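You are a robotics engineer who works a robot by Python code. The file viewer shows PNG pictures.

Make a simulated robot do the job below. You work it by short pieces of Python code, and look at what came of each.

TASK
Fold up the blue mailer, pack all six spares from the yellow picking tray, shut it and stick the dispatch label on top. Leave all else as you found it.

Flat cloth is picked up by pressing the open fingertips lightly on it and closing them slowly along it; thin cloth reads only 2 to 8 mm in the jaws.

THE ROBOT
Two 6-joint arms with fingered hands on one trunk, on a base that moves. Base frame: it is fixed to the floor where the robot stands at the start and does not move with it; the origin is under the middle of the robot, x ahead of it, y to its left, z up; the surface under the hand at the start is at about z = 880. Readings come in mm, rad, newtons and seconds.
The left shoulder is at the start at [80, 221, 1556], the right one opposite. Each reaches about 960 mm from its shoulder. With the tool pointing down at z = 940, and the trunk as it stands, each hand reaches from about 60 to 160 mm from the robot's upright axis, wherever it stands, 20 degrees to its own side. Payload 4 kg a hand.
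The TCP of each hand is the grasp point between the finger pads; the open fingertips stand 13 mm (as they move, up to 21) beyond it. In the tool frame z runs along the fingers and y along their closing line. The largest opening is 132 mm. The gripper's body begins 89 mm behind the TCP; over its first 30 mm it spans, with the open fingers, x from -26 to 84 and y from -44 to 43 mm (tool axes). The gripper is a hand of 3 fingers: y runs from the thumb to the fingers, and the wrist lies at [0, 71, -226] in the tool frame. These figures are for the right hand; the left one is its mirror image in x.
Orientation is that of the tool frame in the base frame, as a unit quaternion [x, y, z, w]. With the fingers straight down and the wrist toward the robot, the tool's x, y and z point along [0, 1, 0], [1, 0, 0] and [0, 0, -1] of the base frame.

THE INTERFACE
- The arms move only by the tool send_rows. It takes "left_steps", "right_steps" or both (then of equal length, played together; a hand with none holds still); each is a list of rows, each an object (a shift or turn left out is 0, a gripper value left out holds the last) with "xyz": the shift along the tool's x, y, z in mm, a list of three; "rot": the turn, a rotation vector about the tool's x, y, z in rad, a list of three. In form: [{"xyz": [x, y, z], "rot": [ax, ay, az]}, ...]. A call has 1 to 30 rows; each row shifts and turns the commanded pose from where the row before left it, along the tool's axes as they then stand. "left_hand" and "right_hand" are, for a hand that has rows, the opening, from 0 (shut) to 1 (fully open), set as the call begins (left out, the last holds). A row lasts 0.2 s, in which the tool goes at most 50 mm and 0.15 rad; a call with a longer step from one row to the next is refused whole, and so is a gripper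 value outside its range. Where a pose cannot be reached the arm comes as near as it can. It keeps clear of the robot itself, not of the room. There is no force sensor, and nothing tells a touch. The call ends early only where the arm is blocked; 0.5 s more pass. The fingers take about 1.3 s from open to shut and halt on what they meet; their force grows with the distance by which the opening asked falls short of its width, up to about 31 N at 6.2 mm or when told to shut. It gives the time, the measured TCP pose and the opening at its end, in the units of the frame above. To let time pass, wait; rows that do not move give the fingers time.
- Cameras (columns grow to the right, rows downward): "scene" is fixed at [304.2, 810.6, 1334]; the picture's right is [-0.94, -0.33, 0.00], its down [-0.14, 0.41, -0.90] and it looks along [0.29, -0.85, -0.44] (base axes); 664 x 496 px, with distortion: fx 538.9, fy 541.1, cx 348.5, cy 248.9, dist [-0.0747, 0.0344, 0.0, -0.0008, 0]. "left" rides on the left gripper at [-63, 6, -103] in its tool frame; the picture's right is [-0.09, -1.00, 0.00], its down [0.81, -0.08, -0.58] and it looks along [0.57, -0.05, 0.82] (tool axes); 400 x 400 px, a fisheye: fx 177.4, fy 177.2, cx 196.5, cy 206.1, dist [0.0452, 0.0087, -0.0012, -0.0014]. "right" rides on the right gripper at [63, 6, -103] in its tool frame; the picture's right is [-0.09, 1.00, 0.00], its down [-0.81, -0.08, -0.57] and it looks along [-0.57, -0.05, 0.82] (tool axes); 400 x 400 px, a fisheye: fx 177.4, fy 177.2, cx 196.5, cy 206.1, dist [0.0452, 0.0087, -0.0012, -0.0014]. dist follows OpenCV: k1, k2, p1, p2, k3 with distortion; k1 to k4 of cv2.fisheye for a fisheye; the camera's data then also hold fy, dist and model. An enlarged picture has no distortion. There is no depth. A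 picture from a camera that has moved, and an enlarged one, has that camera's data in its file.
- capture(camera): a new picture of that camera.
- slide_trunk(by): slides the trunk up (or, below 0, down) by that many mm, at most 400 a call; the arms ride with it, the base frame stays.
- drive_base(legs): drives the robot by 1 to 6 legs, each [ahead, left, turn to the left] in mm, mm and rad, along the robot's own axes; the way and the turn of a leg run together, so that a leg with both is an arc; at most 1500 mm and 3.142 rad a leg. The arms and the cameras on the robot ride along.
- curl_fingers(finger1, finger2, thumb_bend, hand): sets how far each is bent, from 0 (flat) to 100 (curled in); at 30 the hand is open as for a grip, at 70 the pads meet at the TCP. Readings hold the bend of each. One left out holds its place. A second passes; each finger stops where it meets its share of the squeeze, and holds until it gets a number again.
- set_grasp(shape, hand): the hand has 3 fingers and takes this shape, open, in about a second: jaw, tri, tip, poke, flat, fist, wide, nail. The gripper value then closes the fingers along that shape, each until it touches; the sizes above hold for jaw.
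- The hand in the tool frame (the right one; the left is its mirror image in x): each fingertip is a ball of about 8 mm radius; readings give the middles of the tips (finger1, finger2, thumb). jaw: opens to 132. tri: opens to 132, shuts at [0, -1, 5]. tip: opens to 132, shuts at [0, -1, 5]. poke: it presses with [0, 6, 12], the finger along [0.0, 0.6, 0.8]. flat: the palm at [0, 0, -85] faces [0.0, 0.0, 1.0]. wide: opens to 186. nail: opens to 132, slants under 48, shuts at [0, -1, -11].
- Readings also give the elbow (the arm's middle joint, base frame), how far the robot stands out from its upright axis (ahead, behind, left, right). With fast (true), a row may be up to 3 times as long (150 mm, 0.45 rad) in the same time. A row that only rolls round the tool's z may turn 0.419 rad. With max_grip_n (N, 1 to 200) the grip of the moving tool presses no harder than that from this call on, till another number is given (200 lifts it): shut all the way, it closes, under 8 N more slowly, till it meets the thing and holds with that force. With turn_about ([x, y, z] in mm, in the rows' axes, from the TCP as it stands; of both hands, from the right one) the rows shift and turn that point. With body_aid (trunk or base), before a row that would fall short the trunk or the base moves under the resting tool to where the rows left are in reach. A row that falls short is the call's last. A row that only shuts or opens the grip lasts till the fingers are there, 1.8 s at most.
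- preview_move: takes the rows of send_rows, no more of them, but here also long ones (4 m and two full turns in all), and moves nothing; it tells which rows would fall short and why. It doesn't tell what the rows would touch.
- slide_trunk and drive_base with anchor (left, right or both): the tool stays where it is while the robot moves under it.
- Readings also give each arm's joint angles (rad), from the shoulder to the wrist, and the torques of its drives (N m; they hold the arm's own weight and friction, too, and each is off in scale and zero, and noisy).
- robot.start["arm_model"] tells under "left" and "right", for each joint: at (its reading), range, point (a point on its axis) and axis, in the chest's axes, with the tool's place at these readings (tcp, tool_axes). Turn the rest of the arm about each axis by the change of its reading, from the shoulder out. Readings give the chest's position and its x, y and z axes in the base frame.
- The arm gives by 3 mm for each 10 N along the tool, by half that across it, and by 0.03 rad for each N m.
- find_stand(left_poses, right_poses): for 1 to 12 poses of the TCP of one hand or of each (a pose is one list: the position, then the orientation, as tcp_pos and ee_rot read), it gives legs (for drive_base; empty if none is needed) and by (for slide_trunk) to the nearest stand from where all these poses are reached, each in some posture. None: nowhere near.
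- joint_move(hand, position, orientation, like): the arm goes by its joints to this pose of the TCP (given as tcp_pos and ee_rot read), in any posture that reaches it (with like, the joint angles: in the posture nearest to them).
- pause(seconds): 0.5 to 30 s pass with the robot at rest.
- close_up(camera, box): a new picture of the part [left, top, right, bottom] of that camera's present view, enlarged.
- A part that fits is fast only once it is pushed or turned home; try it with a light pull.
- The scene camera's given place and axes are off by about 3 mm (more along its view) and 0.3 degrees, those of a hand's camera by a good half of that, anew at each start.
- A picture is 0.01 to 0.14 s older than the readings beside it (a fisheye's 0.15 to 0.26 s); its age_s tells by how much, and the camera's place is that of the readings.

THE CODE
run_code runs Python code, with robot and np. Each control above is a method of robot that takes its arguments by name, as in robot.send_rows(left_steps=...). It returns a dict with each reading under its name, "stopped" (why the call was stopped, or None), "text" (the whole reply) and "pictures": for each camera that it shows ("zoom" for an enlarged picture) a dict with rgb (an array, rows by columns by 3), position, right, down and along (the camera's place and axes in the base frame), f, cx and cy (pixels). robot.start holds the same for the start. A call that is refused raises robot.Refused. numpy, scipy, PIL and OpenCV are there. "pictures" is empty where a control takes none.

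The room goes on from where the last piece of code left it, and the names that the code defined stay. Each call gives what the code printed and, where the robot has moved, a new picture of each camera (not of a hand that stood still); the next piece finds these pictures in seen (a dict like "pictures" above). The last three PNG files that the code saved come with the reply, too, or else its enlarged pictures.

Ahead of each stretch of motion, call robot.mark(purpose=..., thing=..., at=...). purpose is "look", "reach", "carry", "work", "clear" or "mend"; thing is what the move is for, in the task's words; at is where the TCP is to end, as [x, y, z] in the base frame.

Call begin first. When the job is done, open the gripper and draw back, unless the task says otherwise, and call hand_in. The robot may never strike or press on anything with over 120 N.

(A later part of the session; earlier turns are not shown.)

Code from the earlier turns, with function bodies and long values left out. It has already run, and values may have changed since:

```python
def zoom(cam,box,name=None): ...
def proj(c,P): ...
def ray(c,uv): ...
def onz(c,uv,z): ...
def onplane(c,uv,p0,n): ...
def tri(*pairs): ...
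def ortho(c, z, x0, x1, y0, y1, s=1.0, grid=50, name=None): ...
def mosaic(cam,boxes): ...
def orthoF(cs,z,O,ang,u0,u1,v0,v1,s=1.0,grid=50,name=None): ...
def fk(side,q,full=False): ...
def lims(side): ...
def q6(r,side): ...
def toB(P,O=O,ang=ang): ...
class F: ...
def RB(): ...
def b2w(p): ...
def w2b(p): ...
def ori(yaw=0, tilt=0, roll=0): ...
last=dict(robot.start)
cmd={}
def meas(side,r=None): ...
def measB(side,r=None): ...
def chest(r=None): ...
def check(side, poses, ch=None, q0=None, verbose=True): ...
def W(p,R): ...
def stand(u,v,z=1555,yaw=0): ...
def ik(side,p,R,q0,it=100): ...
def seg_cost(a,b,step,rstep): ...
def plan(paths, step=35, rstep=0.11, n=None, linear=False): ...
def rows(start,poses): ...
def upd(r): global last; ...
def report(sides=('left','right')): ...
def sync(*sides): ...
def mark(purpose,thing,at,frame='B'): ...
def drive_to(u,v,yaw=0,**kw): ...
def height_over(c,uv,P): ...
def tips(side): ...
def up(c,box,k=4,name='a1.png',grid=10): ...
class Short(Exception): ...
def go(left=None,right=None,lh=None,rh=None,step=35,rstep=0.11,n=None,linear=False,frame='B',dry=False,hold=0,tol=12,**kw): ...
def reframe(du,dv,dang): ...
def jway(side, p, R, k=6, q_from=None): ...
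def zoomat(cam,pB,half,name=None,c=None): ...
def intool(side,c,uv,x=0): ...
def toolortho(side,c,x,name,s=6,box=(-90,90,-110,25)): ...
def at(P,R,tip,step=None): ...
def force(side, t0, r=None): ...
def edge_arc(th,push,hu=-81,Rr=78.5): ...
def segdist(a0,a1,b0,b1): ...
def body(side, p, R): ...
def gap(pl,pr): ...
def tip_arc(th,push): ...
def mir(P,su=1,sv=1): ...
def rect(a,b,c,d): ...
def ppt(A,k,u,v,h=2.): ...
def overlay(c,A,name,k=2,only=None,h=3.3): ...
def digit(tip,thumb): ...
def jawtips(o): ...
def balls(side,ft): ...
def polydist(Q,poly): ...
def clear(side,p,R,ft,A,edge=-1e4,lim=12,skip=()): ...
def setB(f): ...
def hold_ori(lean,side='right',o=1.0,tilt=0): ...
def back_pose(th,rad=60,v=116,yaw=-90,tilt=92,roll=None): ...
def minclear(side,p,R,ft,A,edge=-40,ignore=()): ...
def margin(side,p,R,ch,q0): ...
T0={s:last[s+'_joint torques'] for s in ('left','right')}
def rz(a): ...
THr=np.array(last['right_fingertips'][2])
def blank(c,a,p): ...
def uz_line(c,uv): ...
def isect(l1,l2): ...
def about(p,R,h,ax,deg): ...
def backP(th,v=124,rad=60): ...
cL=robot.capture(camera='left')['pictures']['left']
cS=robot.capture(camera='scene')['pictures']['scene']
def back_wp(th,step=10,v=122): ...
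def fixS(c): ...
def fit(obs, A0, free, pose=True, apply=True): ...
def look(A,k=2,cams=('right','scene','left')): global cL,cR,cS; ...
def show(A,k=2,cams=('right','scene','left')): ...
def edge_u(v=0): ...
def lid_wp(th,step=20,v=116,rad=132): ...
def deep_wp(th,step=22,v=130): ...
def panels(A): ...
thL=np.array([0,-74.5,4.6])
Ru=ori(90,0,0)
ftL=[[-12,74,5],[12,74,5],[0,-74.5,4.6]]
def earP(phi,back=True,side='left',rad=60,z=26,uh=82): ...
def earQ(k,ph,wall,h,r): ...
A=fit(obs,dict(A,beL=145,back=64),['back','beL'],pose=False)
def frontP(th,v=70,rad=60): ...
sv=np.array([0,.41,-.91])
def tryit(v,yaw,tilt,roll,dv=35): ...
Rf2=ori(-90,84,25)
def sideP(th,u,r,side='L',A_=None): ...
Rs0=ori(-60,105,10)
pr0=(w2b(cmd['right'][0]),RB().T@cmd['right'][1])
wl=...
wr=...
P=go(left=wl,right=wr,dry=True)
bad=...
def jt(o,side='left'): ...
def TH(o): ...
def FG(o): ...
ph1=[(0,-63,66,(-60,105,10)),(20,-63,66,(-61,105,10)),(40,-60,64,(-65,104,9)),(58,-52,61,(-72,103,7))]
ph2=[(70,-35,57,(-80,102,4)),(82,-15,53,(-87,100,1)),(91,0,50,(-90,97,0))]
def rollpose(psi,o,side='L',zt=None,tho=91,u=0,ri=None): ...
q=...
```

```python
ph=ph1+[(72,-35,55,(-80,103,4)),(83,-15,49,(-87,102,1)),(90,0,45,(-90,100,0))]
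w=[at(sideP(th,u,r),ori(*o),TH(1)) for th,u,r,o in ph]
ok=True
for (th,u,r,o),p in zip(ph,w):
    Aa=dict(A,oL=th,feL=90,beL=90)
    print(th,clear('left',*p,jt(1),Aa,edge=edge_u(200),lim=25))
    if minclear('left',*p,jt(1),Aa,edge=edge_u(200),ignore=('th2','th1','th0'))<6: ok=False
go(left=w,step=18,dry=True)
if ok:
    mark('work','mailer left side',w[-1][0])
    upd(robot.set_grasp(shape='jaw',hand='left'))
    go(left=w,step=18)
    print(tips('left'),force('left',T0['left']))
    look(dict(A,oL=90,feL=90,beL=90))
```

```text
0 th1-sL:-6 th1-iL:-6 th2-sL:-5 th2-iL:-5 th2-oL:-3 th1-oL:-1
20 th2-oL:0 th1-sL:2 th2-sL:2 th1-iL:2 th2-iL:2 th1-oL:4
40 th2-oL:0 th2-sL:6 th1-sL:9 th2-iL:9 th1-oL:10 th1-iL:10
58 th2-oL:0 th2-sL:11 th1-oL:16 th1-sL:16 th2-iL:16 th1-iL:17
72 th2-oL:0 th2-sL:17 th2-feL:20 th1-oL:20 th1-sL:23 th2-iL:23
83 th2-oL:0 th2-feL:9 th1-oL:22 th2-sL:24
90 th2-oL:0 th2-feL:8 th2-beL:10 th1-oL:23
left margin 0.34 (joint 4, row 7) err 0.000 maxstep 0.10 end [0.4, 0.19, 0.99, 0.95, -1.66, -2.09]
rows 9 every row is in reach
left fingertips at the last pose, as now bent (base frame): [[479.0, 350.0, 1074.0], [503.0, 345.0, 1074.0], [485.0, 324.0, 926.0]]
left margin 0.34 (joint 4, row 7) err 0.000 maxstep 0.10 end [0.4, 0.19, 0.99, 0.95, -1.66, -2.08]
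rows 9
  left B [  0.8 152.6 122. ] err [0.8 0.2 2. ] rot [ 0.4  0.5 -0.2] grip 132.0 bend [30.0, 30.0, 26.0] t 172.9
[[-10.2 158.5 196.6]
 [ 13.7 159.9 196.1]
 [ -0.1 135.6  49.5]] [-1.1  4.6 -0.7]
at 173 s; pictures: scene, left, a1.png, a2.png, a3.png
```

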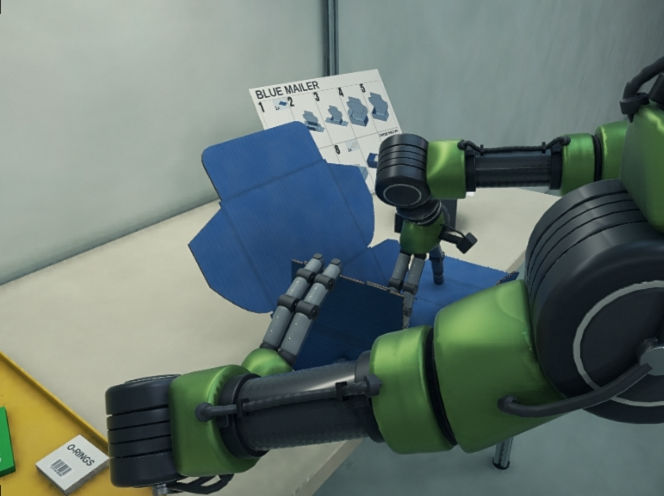

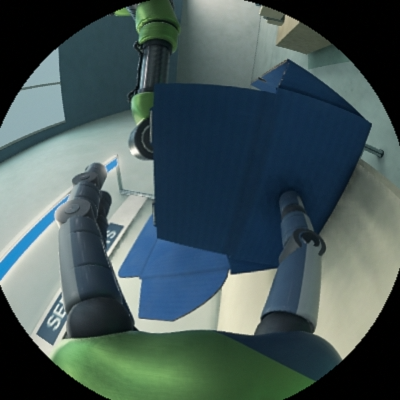

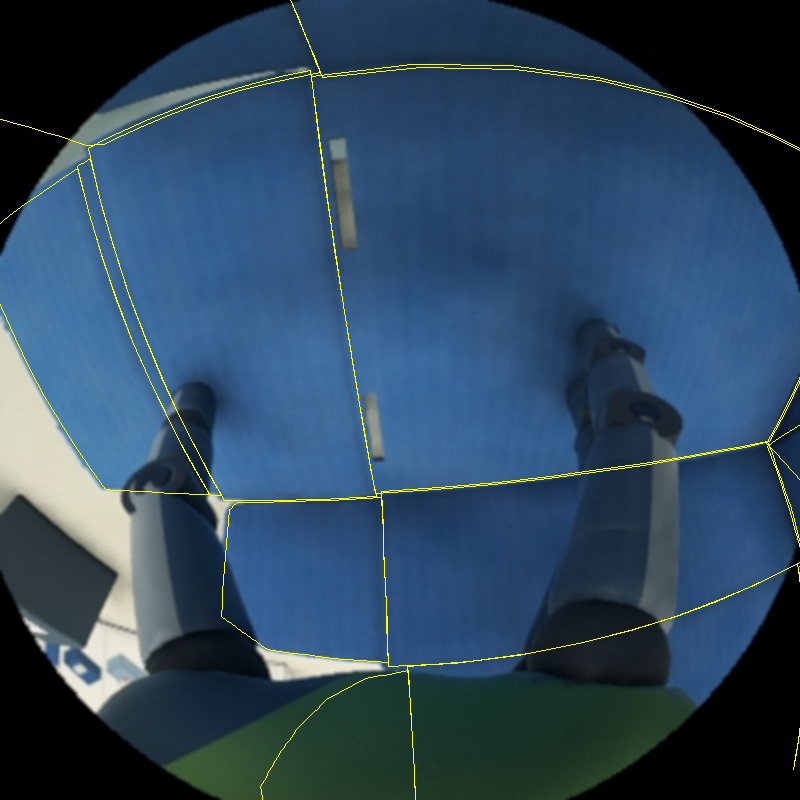

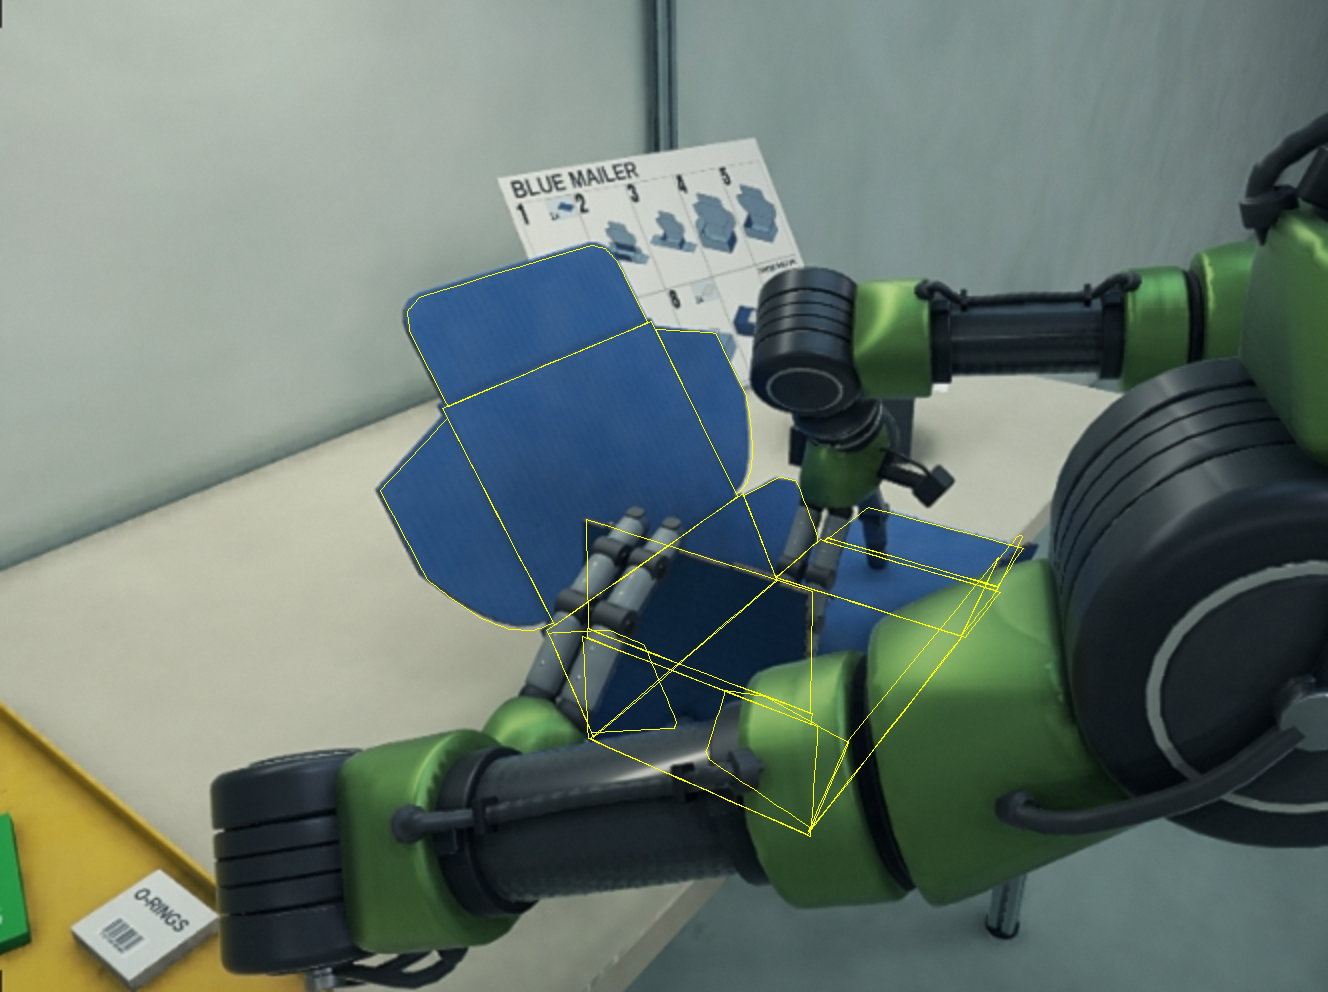

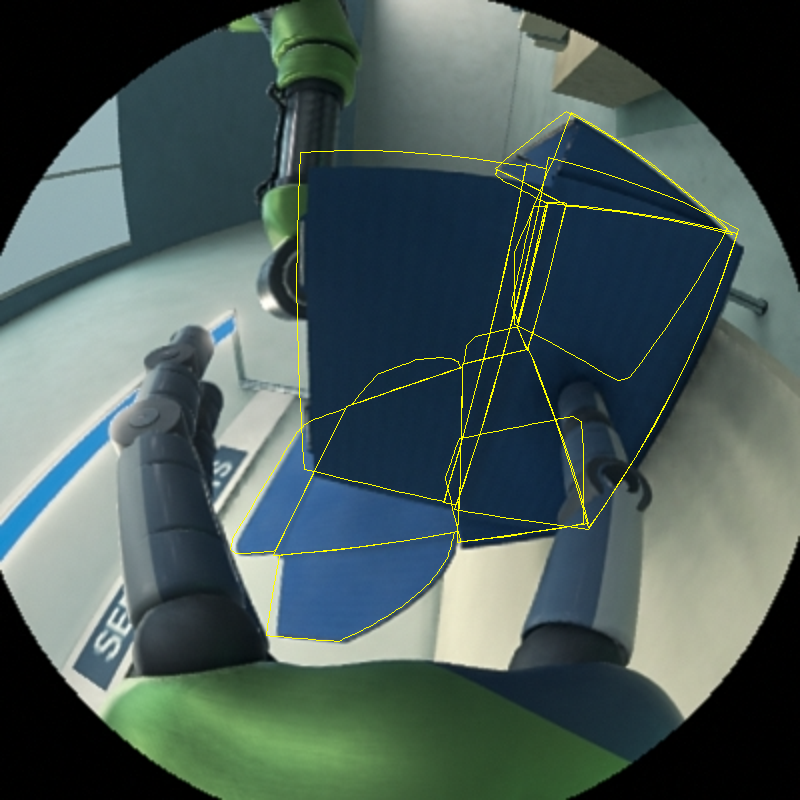

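```python
o=0.6
w=[at([0,135.5,47],ori(-90,99,0),TH(o),8),at([0,135.5,46],ori(-90,90,0),TH(o))]
for psi,zt in ((30,43),(60,42),(85,40)):
    T,tilt,ri,Aa=rollpose(psi,o,zt=zt,tho=90.5);w.append(at(T,ori(-90,tilt,0),TH(o)));print(psi,T,tilt,ri)
go(left=w,lh=o,step=18,rstep=0.11)
print(tips('left'),force('left',T0['left']))
look(dict(A,**Aa,feL=90,beL=90))
```

```text
30 [  0.  135.1  45.1] 72.45650501834149 50.26315789473684
60 [  0.  135.1  44.1] 54.82515092718267 53.68421052631579
85 [  0.  135.2  42.1] 38.07688648173264 62.10526315789473
left margin 0.34 (joint 4, row 12) err 0.000 maxstep 0.15 end [-0.12, 0.02, 1.64, -0.03, -1.67, -1.42]
rows 13
  left B [ -0.7 100.4  77.7] err [-0.7  0.9  2.6] rot [-0.4 -0.   0.1] grip 80.2 bend [46.0, 46.0, 46.0] t 176.2
[[-12.5  60.1 104.1]
 [ 11.7  60.5 103.2]
 [ -1.2 136.9  43.6]] [-0.9 -0.8  6.5]
at 176 s; pictures: scene, left, a1.png, a2.png, a3.png
```

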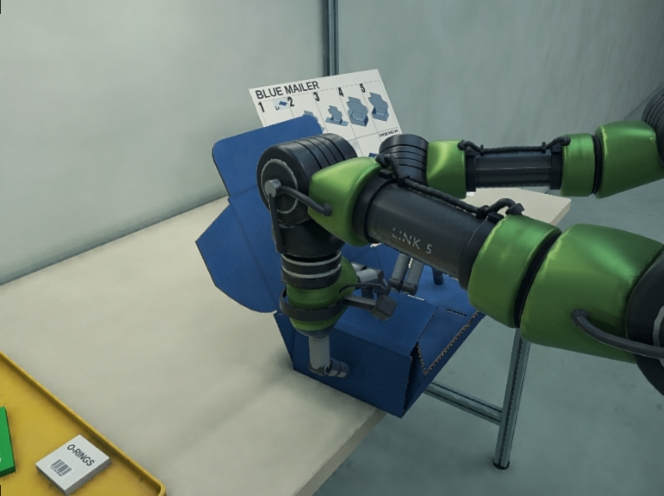

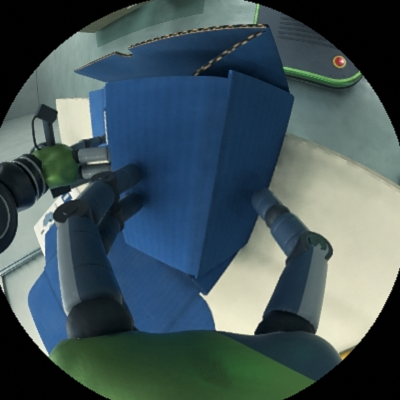

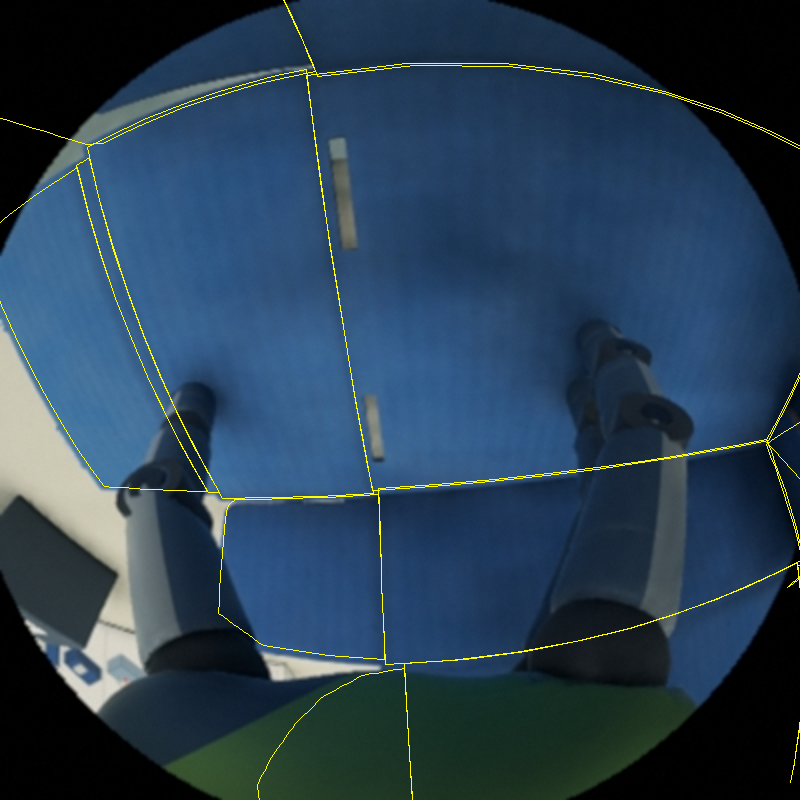

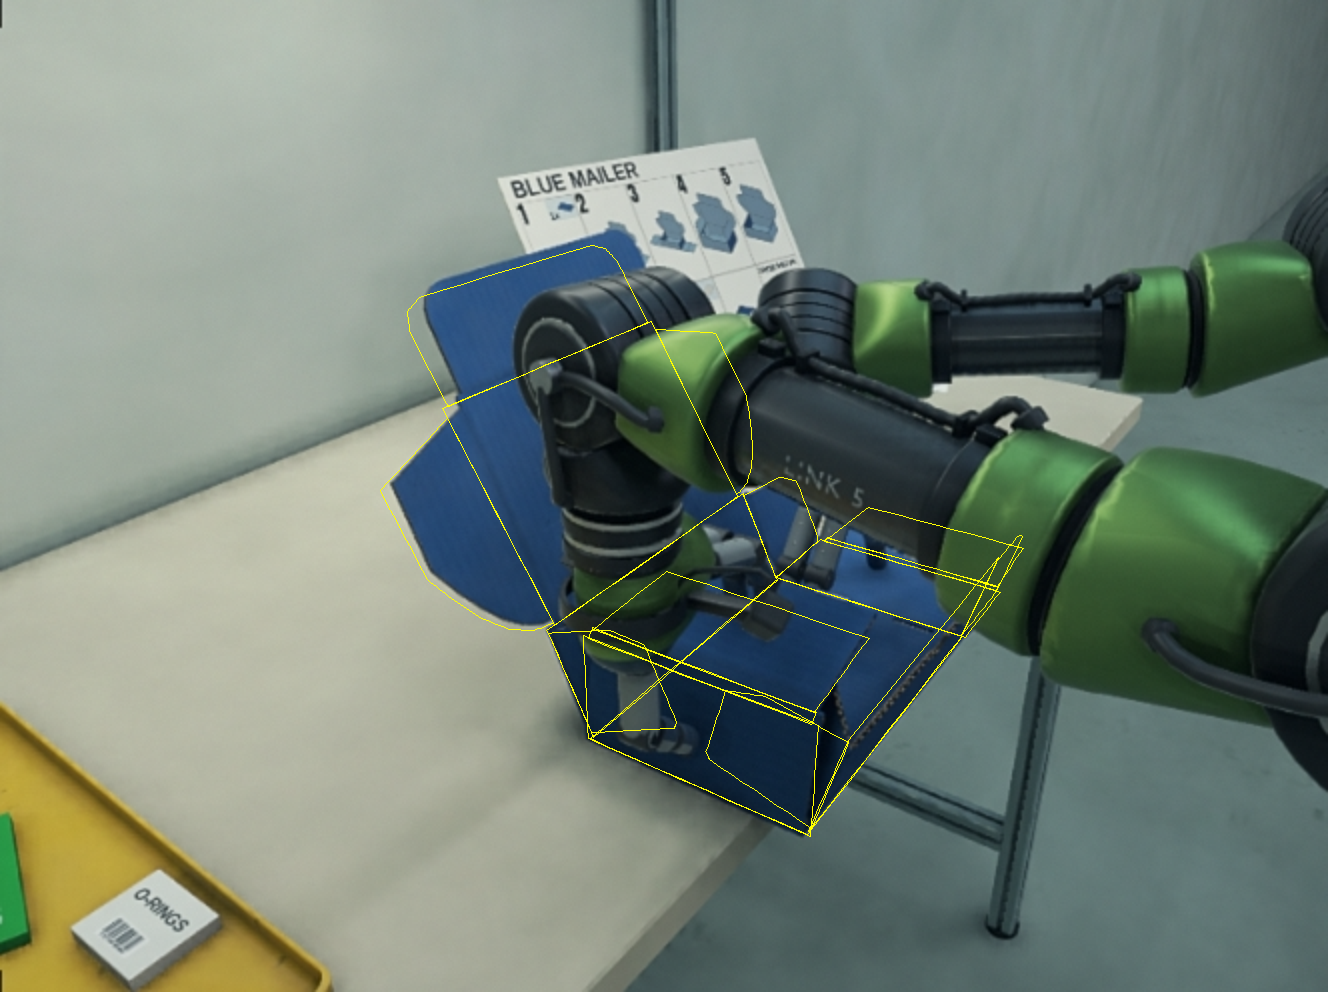

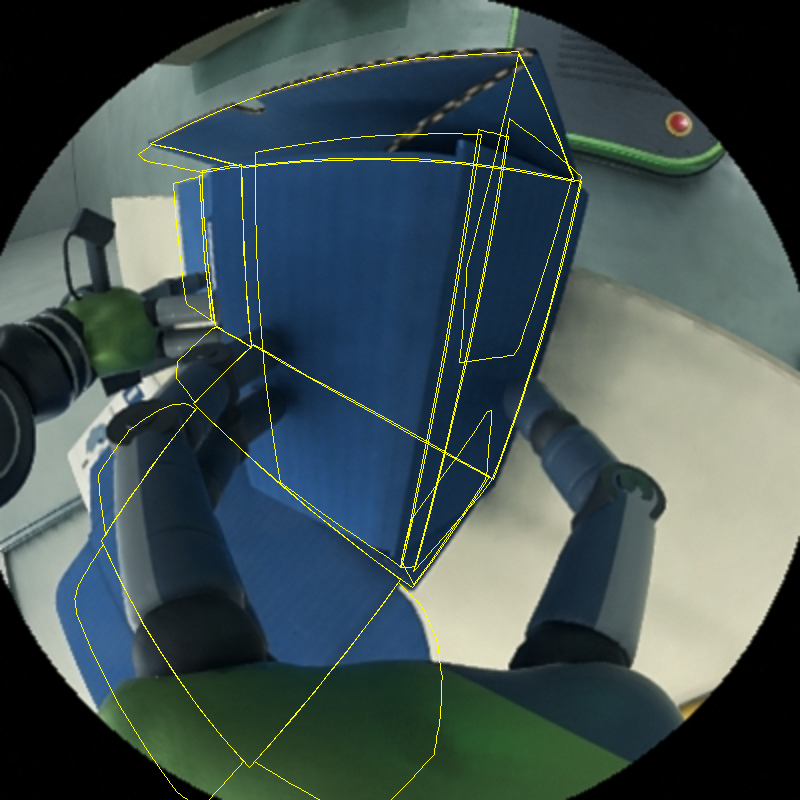

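```python
z1=zoom('left',[160,10,310,160],'z1.png')
z2=zoom('left',[130,200,260,330],'z2.png')
z3=zoom('scene',[260,270,480,435],'z3.png')
```

```text
at 176 s; pictures: z1.png, z2.png, z3.png
```

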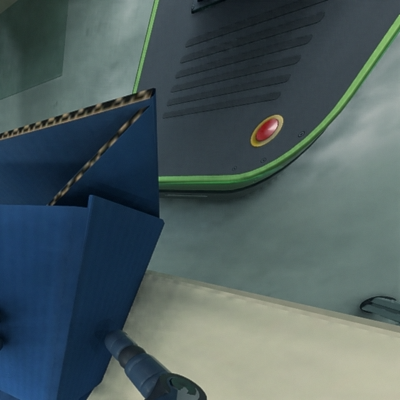

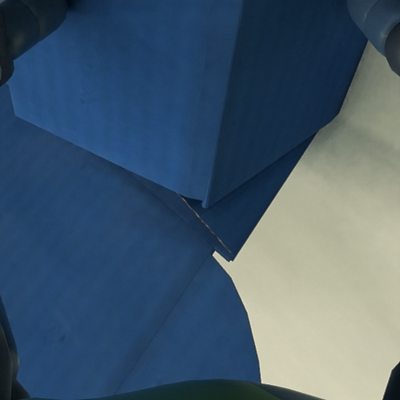

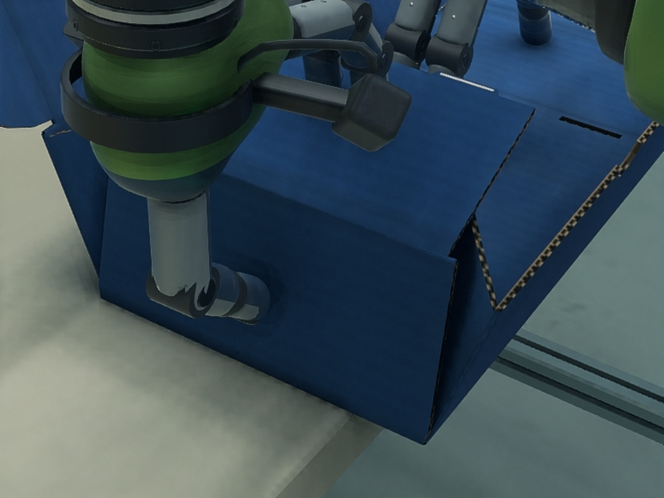

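```python
obs=[(z3,1,(457,259),'oL',-83,206,0.5),(z3,1,(425,443),'oL',-83,126,1),(z3,1,(100,297),'oL',83,126,1),(z3,1,(535,109),'iL',-75,290,1),(z3,1,(499,310),'front',-160,123,1.5),(z3,1,(44,133),'back',160,123,1.5),
     (z1,1,(90,195),'oL',-83,206,0.5),(z1,1,(163,222),'oL',-83,126,1),(z1,1,(153,91),'front',-160,123,1.5),(z2,1,(206,208),'oL',83,206,0.5),(z2,1,(15,116),'iL',75,290,0.5),(z2,1,(232,260),'back',160,123,1.5)]
A2=fit(obs,dict(A,oL=95,sL=42,iL=42),['oL','sL','iL','front','back'],apply=False)
def linefit(c,px,k,A_,name,rng,p0,p1):
    # angle of hinge `name` such that the ray through px meets the edge p0-p1 of panel k
    c=fixS(c);d=ray(c,np.array(px,float))[0];best=[]
    for a in rng:
        AA=dict(A_);AA[name]=a
        P=b2w(np.linspace(ppt(AA,k,*p0),ppt(AA,k,*p1),60));w=P-c['position'];best.append((np.linalg.norm(w-np.outer(w@d,d),axis=1).min(),a))
    return min(best)
print(linefit(z3,(474,220),'feL',A2,'feL',range(60,170),(-158,123),(-154,177)),linefit(z1,(52,204),'feL',A2,'feL',range(60,170),(-158,123),(-154,177)),linefit(z2,(181,196),'beL',A2,'beL',range(60,170),(158,123),(154,177)))
```

```text
pose [ 3.7  1.3 -0.1] {'back': 69.8, 'lid': -6.1, 'beL': 80, 'wL': 0.6, 'front': 70.9, 'feL': 80, 'oL': 102.5, 'sL': 16.3, 'iL': 48.9} res [1.2 0.8 3.4 2.4 0.7 0.4 1.7 2.7 1.8 0.7 0.8 1. ]
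(np.float64(0.25238773028071837), 139) (np.float64(0.1266991987860298), 132) (np.float64(0.3759961554981995), 163)
at 176 s; pictures: none, as the robot has not moved
```

```python
reframe(2.5,0.8,0)
A.update(front=71,back=70)
def fingP(psi,tho,ri,side='L',fs=0.3,u=0):
    s=1 if side=='L' else -1
    sp=psi*fs if psi<=120 else 120*fs+(psi-120)*(90-120*fs)/60
    Aa={'o'+side:tho,'s'+side:sp,'i'+side:psi-sp}
    return ppt(Aa,'i'+side,u,s*(213+ri),-7.5),Aa
ft=np.array(last['left_fingertips']);FGm=(ft[0]+ft[1])/2;print(FGm,ft[2])
R_,t_=panels(A2)['iL'];print((tips('left')[:2].mean(0)-t_)@R_)
P1,Aa=fingP(66,95,46);P2,Aa=fingP(58,87,46);print(P1,P2)
w=[at(P1,ori(-90,42,0),FGm),at(P2,ori(-90,47,0),FGm)]
print(clear('left',*w[-1],ft,dict(A,**Aa)))
mark('mend','mailer left side',w[-1][0])
go(left=w,step=12)
print(tips('left'),force('left',T0['left']))
look(dict(A,**Aa,feL=90,beL=90),cams=('scene','left'))
```

```text
[ 0.2 47.6  4.7] [ -0.4 -49.7   4. ]
[ -2.9 261.5  -5.3]
[  0.   75.7 112. ] [  0.   96.2 122.8]
f12-iL:0 f22-iL:0
left margin 0.34 (joint 4, row 0) err 0.000 maxstep 0.04 end [0.05, 0.01, 1.65, 0.12, -1.67, -1.57]
rows 4
  left B [ -1.5 129.9  92.7] err [-1.3 -2.2  1.5] rot [-0.1  0.2 -0.1] grip 79.1 bend [47.0, 46.0, 46.0] t 177.4
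[[-13.4  94.3 123.8]
 [ 10.8  94.1 123.9]
 [ -2.  160.8  53.6]] [ 0.5 -1.5  1. ]
at 177 s; pictures: scene, left, a1.png, a2.png
```

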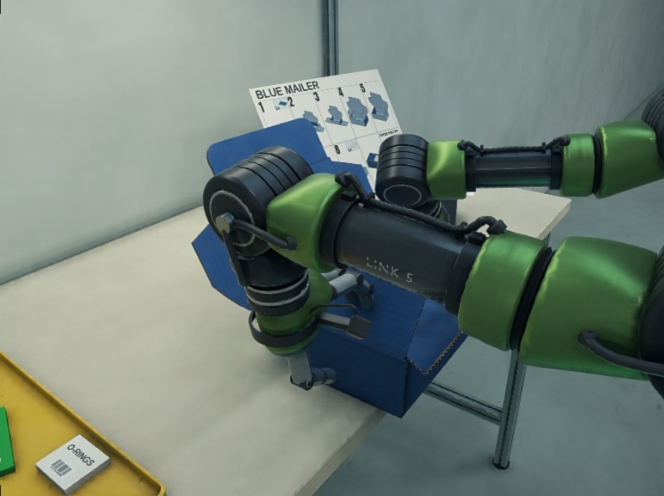

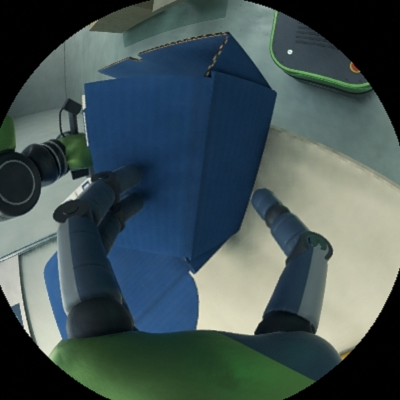

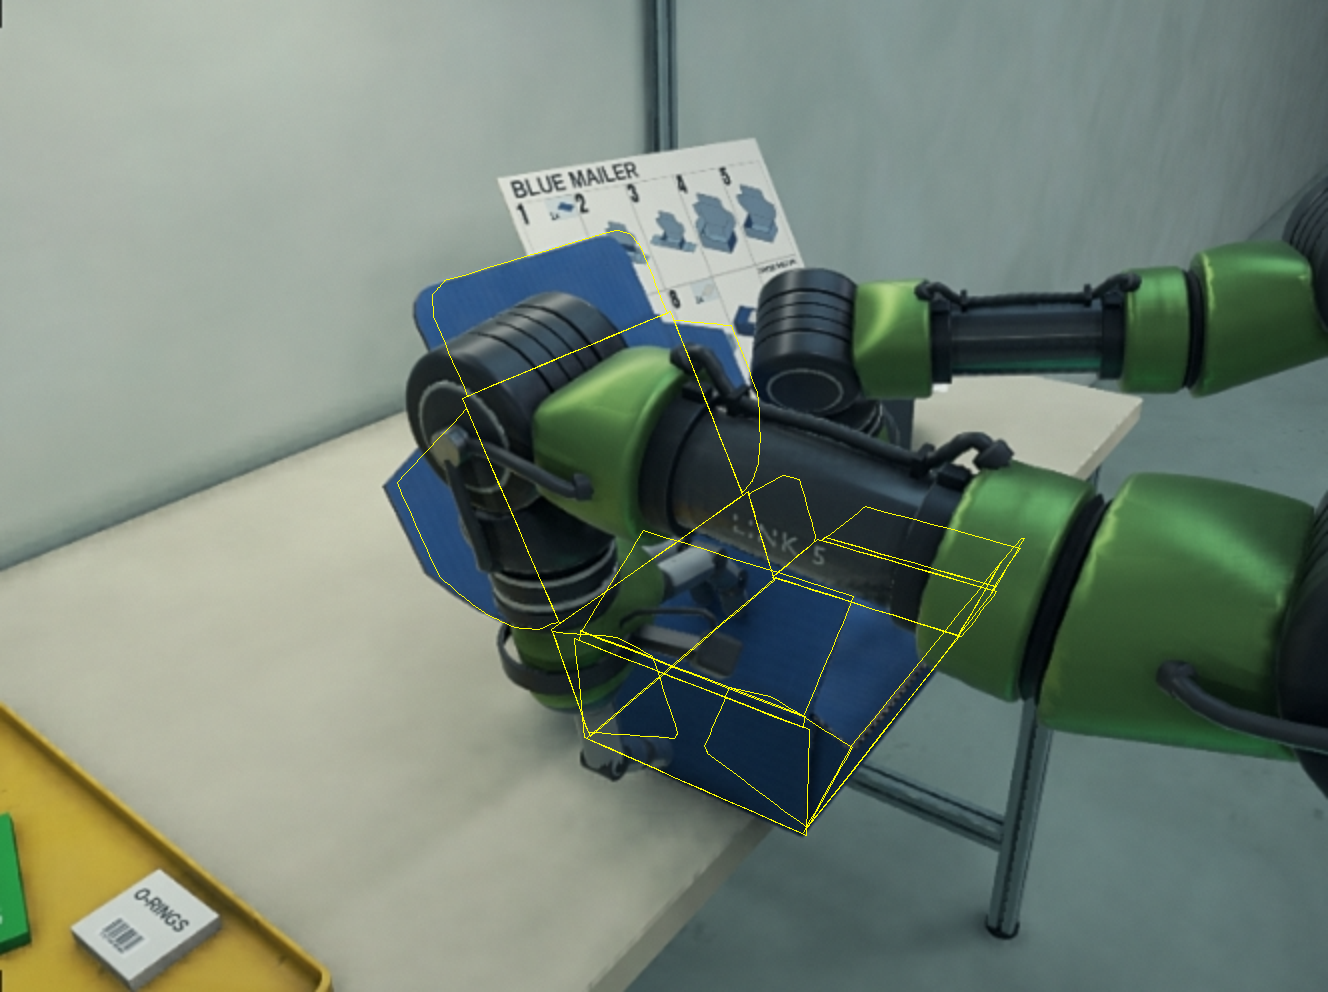

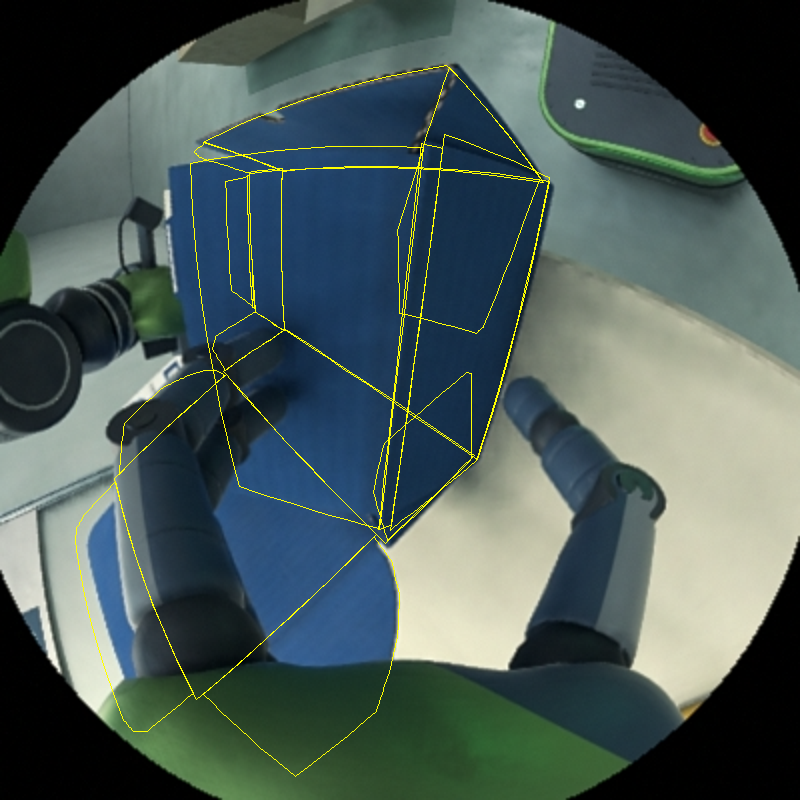

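```python
z1=zoom('left',[160,10,310,160],'z1.png')
z2=zoom('left',[140,200,250,310],'z2.png')
z3=zoom('scene',[290,280,490,430],'z3.png')
```

```text
at 177 s; pictures: z1.png, z2.png, z3.png
```

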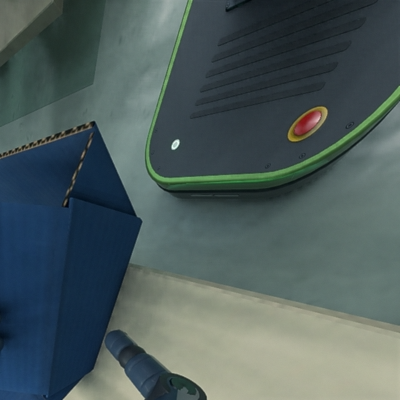

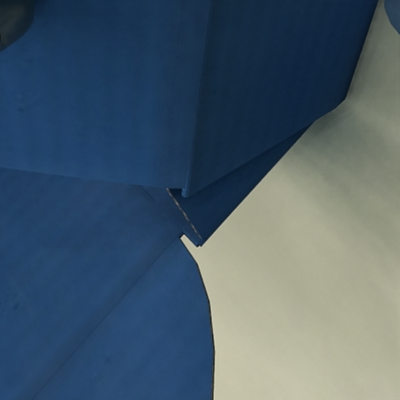

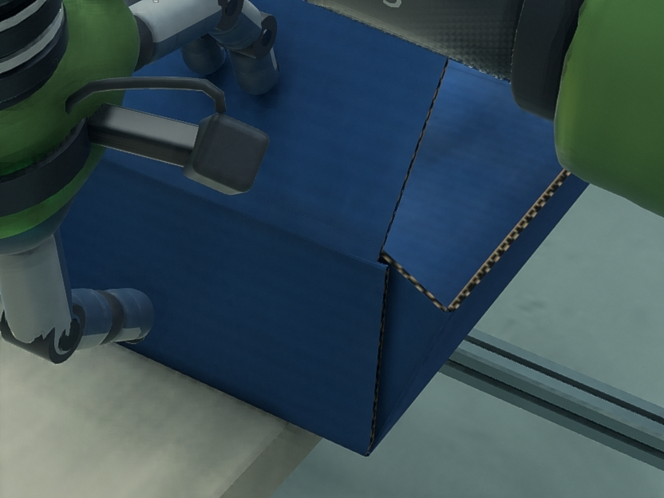

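```python
obs=[(z3,1,(389,266),'oL',-83,206,0.5),(z3,1,(370,455),'oL',-83,126,1),(z3,1,(451,312),'front',-160,123,1.5),(cL,2,(171,167),'iL',-75,290,0.5),
     (z1,1,(70,197),'oL',-83,206,0.5),(z1,1,(141,220),'oL',-83,126,1),(z1,1,(94,123),'front',-160,123,1.5),(z2,1,(186,197),'oL',83,206,0.5),(z2,1,(346,99),'oL',83,126,0.5),(z2,1,(200,245),'back',160,123,1.5)]
A2=fit(obs,dict(A,oL=90,sL=18,iL=42),['oL','sL','iL','front','back'],apply=False)
print(linefit(z3,(384,255),'feL',A2,'feL',range(60,170),(-158,123),(-154,177)),linefit(z1,(65,206),'feL',A2,'feL',range(60,170),(-158,123),(-154,177)),linefit(z2,(169,189),'beL',A2,'beL',range(60,170),(158,123),(154,177)))
for a in (90,100,110,130,160): print(a,proj(z2,b2w(np.array([ppt(dict(A2,beL=a),'beL',*p) for p in ((158,123),(156,150),(154,177))]))).round().tolist())
R_,t_=panels(A2)['iL'];print((tips('left')[:2].mean(0)-t_)@R_)
```

```text
pose [ 0.6  0.1 -0.2] {'back': 63.3, 'lid': -6.1, 'beL': 80, 'wL': 0.6, 'front': 69.8, 'feL': 80, 'oL': 94.5, 'sL': -2.4, 'iL': 48.5} res [1.1 1.  0.6 0.3 0.8 1.8 1.8 0.9 1.4 0.3]
(np.float64(0.14664287949754956), 100) (np.float64(0.3660936328496261), 95) (np.float64(0.09503028386276695), 95)
90 [[203.0, 241.0], [186.0, 213.0], [166.0, 179.0]]
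100 [[203.0, 241.0], [177.0, 204.0], [147.0, 160.0]]
110 [[203.0, 241.0], [170.0, 196.0], [131.0, 145.0]]
130 [[203.0, 241.0], [159.0, 186.0], [112.0, 128.0]]
160 [[203.0, 241.0], [155.0, 183.0], [110.0, 129.0]]
[ -1.3 254.8  -9.1]
at 177 s; pictures: none, as the robot has not moved
```

```python
w=[at([0,92,112],ori(-90,44,0),FGm),at([0,89,98],ori(-90,41,0),FGm),at([0,90,86],ori(-90,37,0),FGm)]
mark('work','mailer left side',w[-1][0])
go(left=w,step=10)
print(tips('left'),force('left',T0['left']))
look(dict(A,oL=88,sL=10,iL=95,feL=90,beL=90,back=66),cams=('scene','left'))
z3=zoom('scene',[260,280,480,445],'z3.png')
```

```text
left margin 0.35 (joint 4, row 0) err 0.000 maxstep 0.06 end [-0.04, 0.02, 1.61, -0.05, -1.63, -1.49]
rows 4
  left B [ -0.4 130.6  67.4] err [-0.2 -0.3  6.3] rot [-2.  -0.2 -0.2] grip 85.4 bend [42.0, 42.0, 46.0] t 178.8
[[-13.2  84.7  97.9]
 [ 11.5  84.1  98.6]
 [ -0.5 166.7  33. ]] [-2.2 -3.8 17.5]
at 179 s; pictures: scene, left, a1.png, a2.png, z3.png
```

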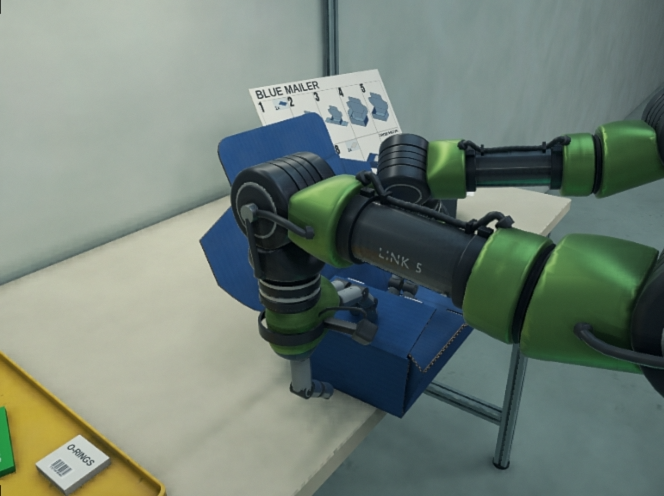

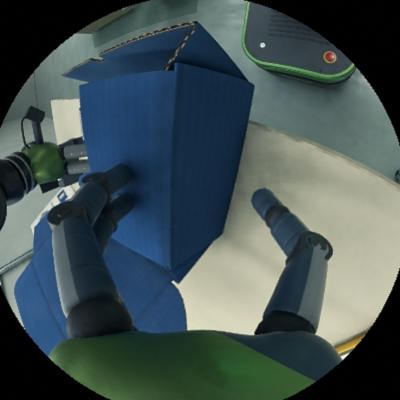

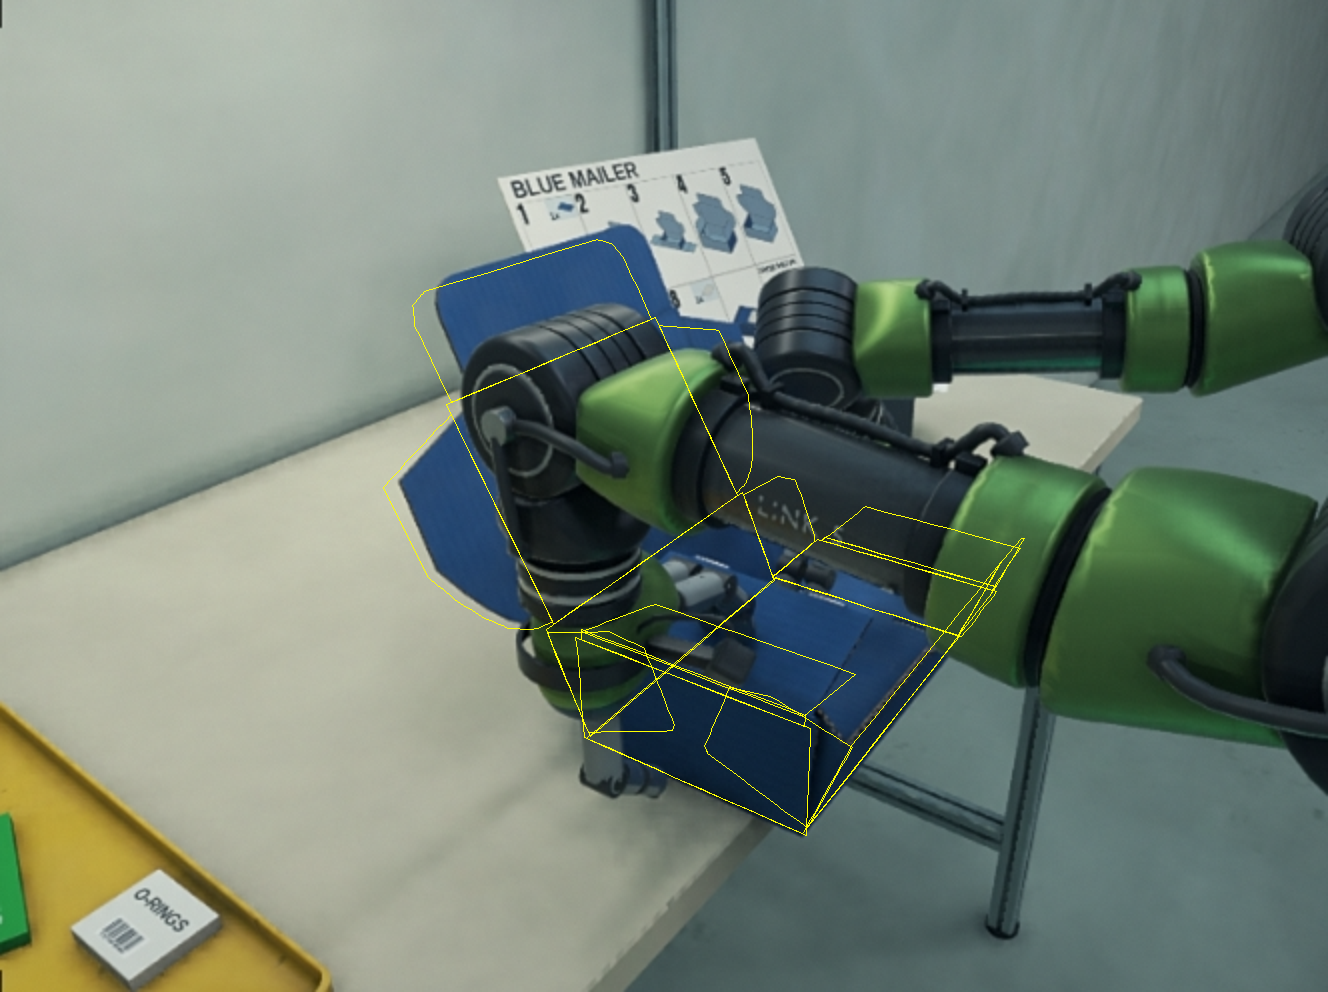

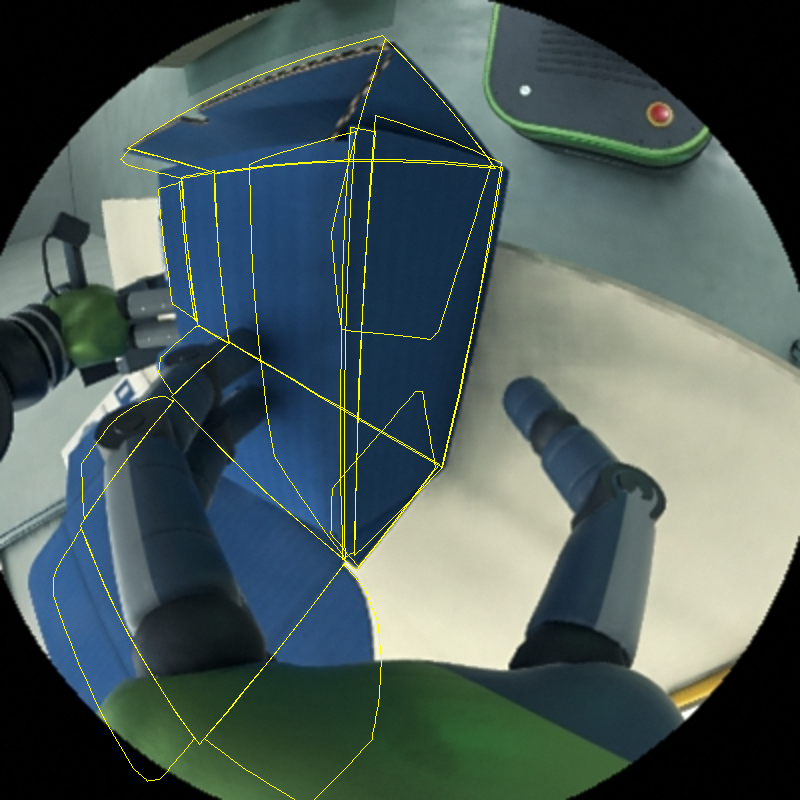

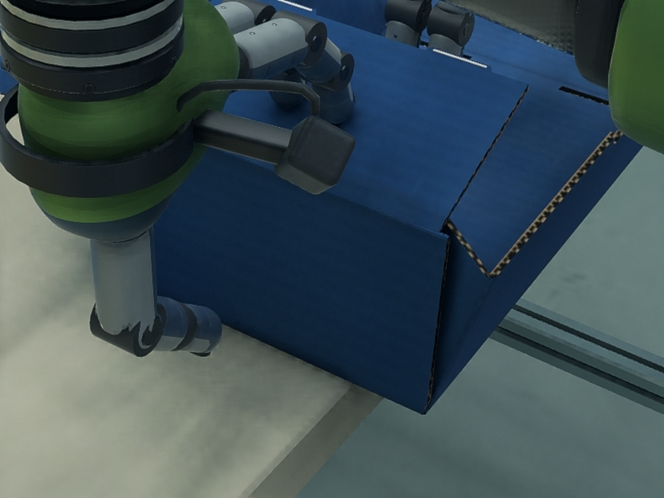

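```python
def sideobs():
    global z1,z2,z3
    z1=zoom('left',[130,10,280,160],'z1.png');z2=zoom('left',[120,205,230,315],'z2.png');z3=zoom('scene',[260,280,480,445],'z3.png')
obs=[(z3,1,(448,236),'oL',-83,206,0.5),(z3,1,(425,413),'oL',-83,126,1),(z3,1,(491,277),'front',-160,123,1.5),(z3,1,(528,85),'iL',-75,290,0.5),(cL,2,(158,170),'iL',-75,290,0.5),(cL,2,(352,124),'oL',-83,206,0.5),(cL,2,(508,168),'oL',-83,126,0.5),(cL,2,(392,44),'front',-160,123,1.5),(cS,2,(399,481),'wL',287,186)]
A2=fit(obs,dict(A,oL=95,sL=5,iL=80),['oL','sL','iL','front','back'],apply=False)
go(left=[at([0,104,87],ori(-90,37,0),FGm)],step=5)
print(tips('left'),force('left',T0['left']))
look(A2,cams=('left',));sideobs()
```

```text
pose [-1.3 -0.7 -1.2] {'back': 69.7, 'lid': -6.1, 'beL': 80, 'wL': 0.6, 'front': 72.5, 'feL': 80, 'oL': 97.7, 'sL': 36.6, 'iL': 34.3} res [0.9 1.  0.1 0.3 0.2 1.2 0.5 1.4 0.5]
left margin 0.38 (joint 4, row 2) err 0.000 maxstep 0.01 end [-0.01, 0.02, 1.61, -0.05, -1.63, -1.52]
rows 3
  left B [ -0.4 142.8  69.1] err [-0.2 -2.   7. ] rot [-2.  -0.3 -0. ] grip 80.1 bend [46.0, 46.0, 46.0] t 180.0
[[-12.6 102.2  94. ]
 [ 12.  101.5  94.1]
 [ -0.6 179.   34.7]] [ 0.4 -9.5 18.1]
at 180 s; pictures: scene, left, z1.png, z2.png, z3.png
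```

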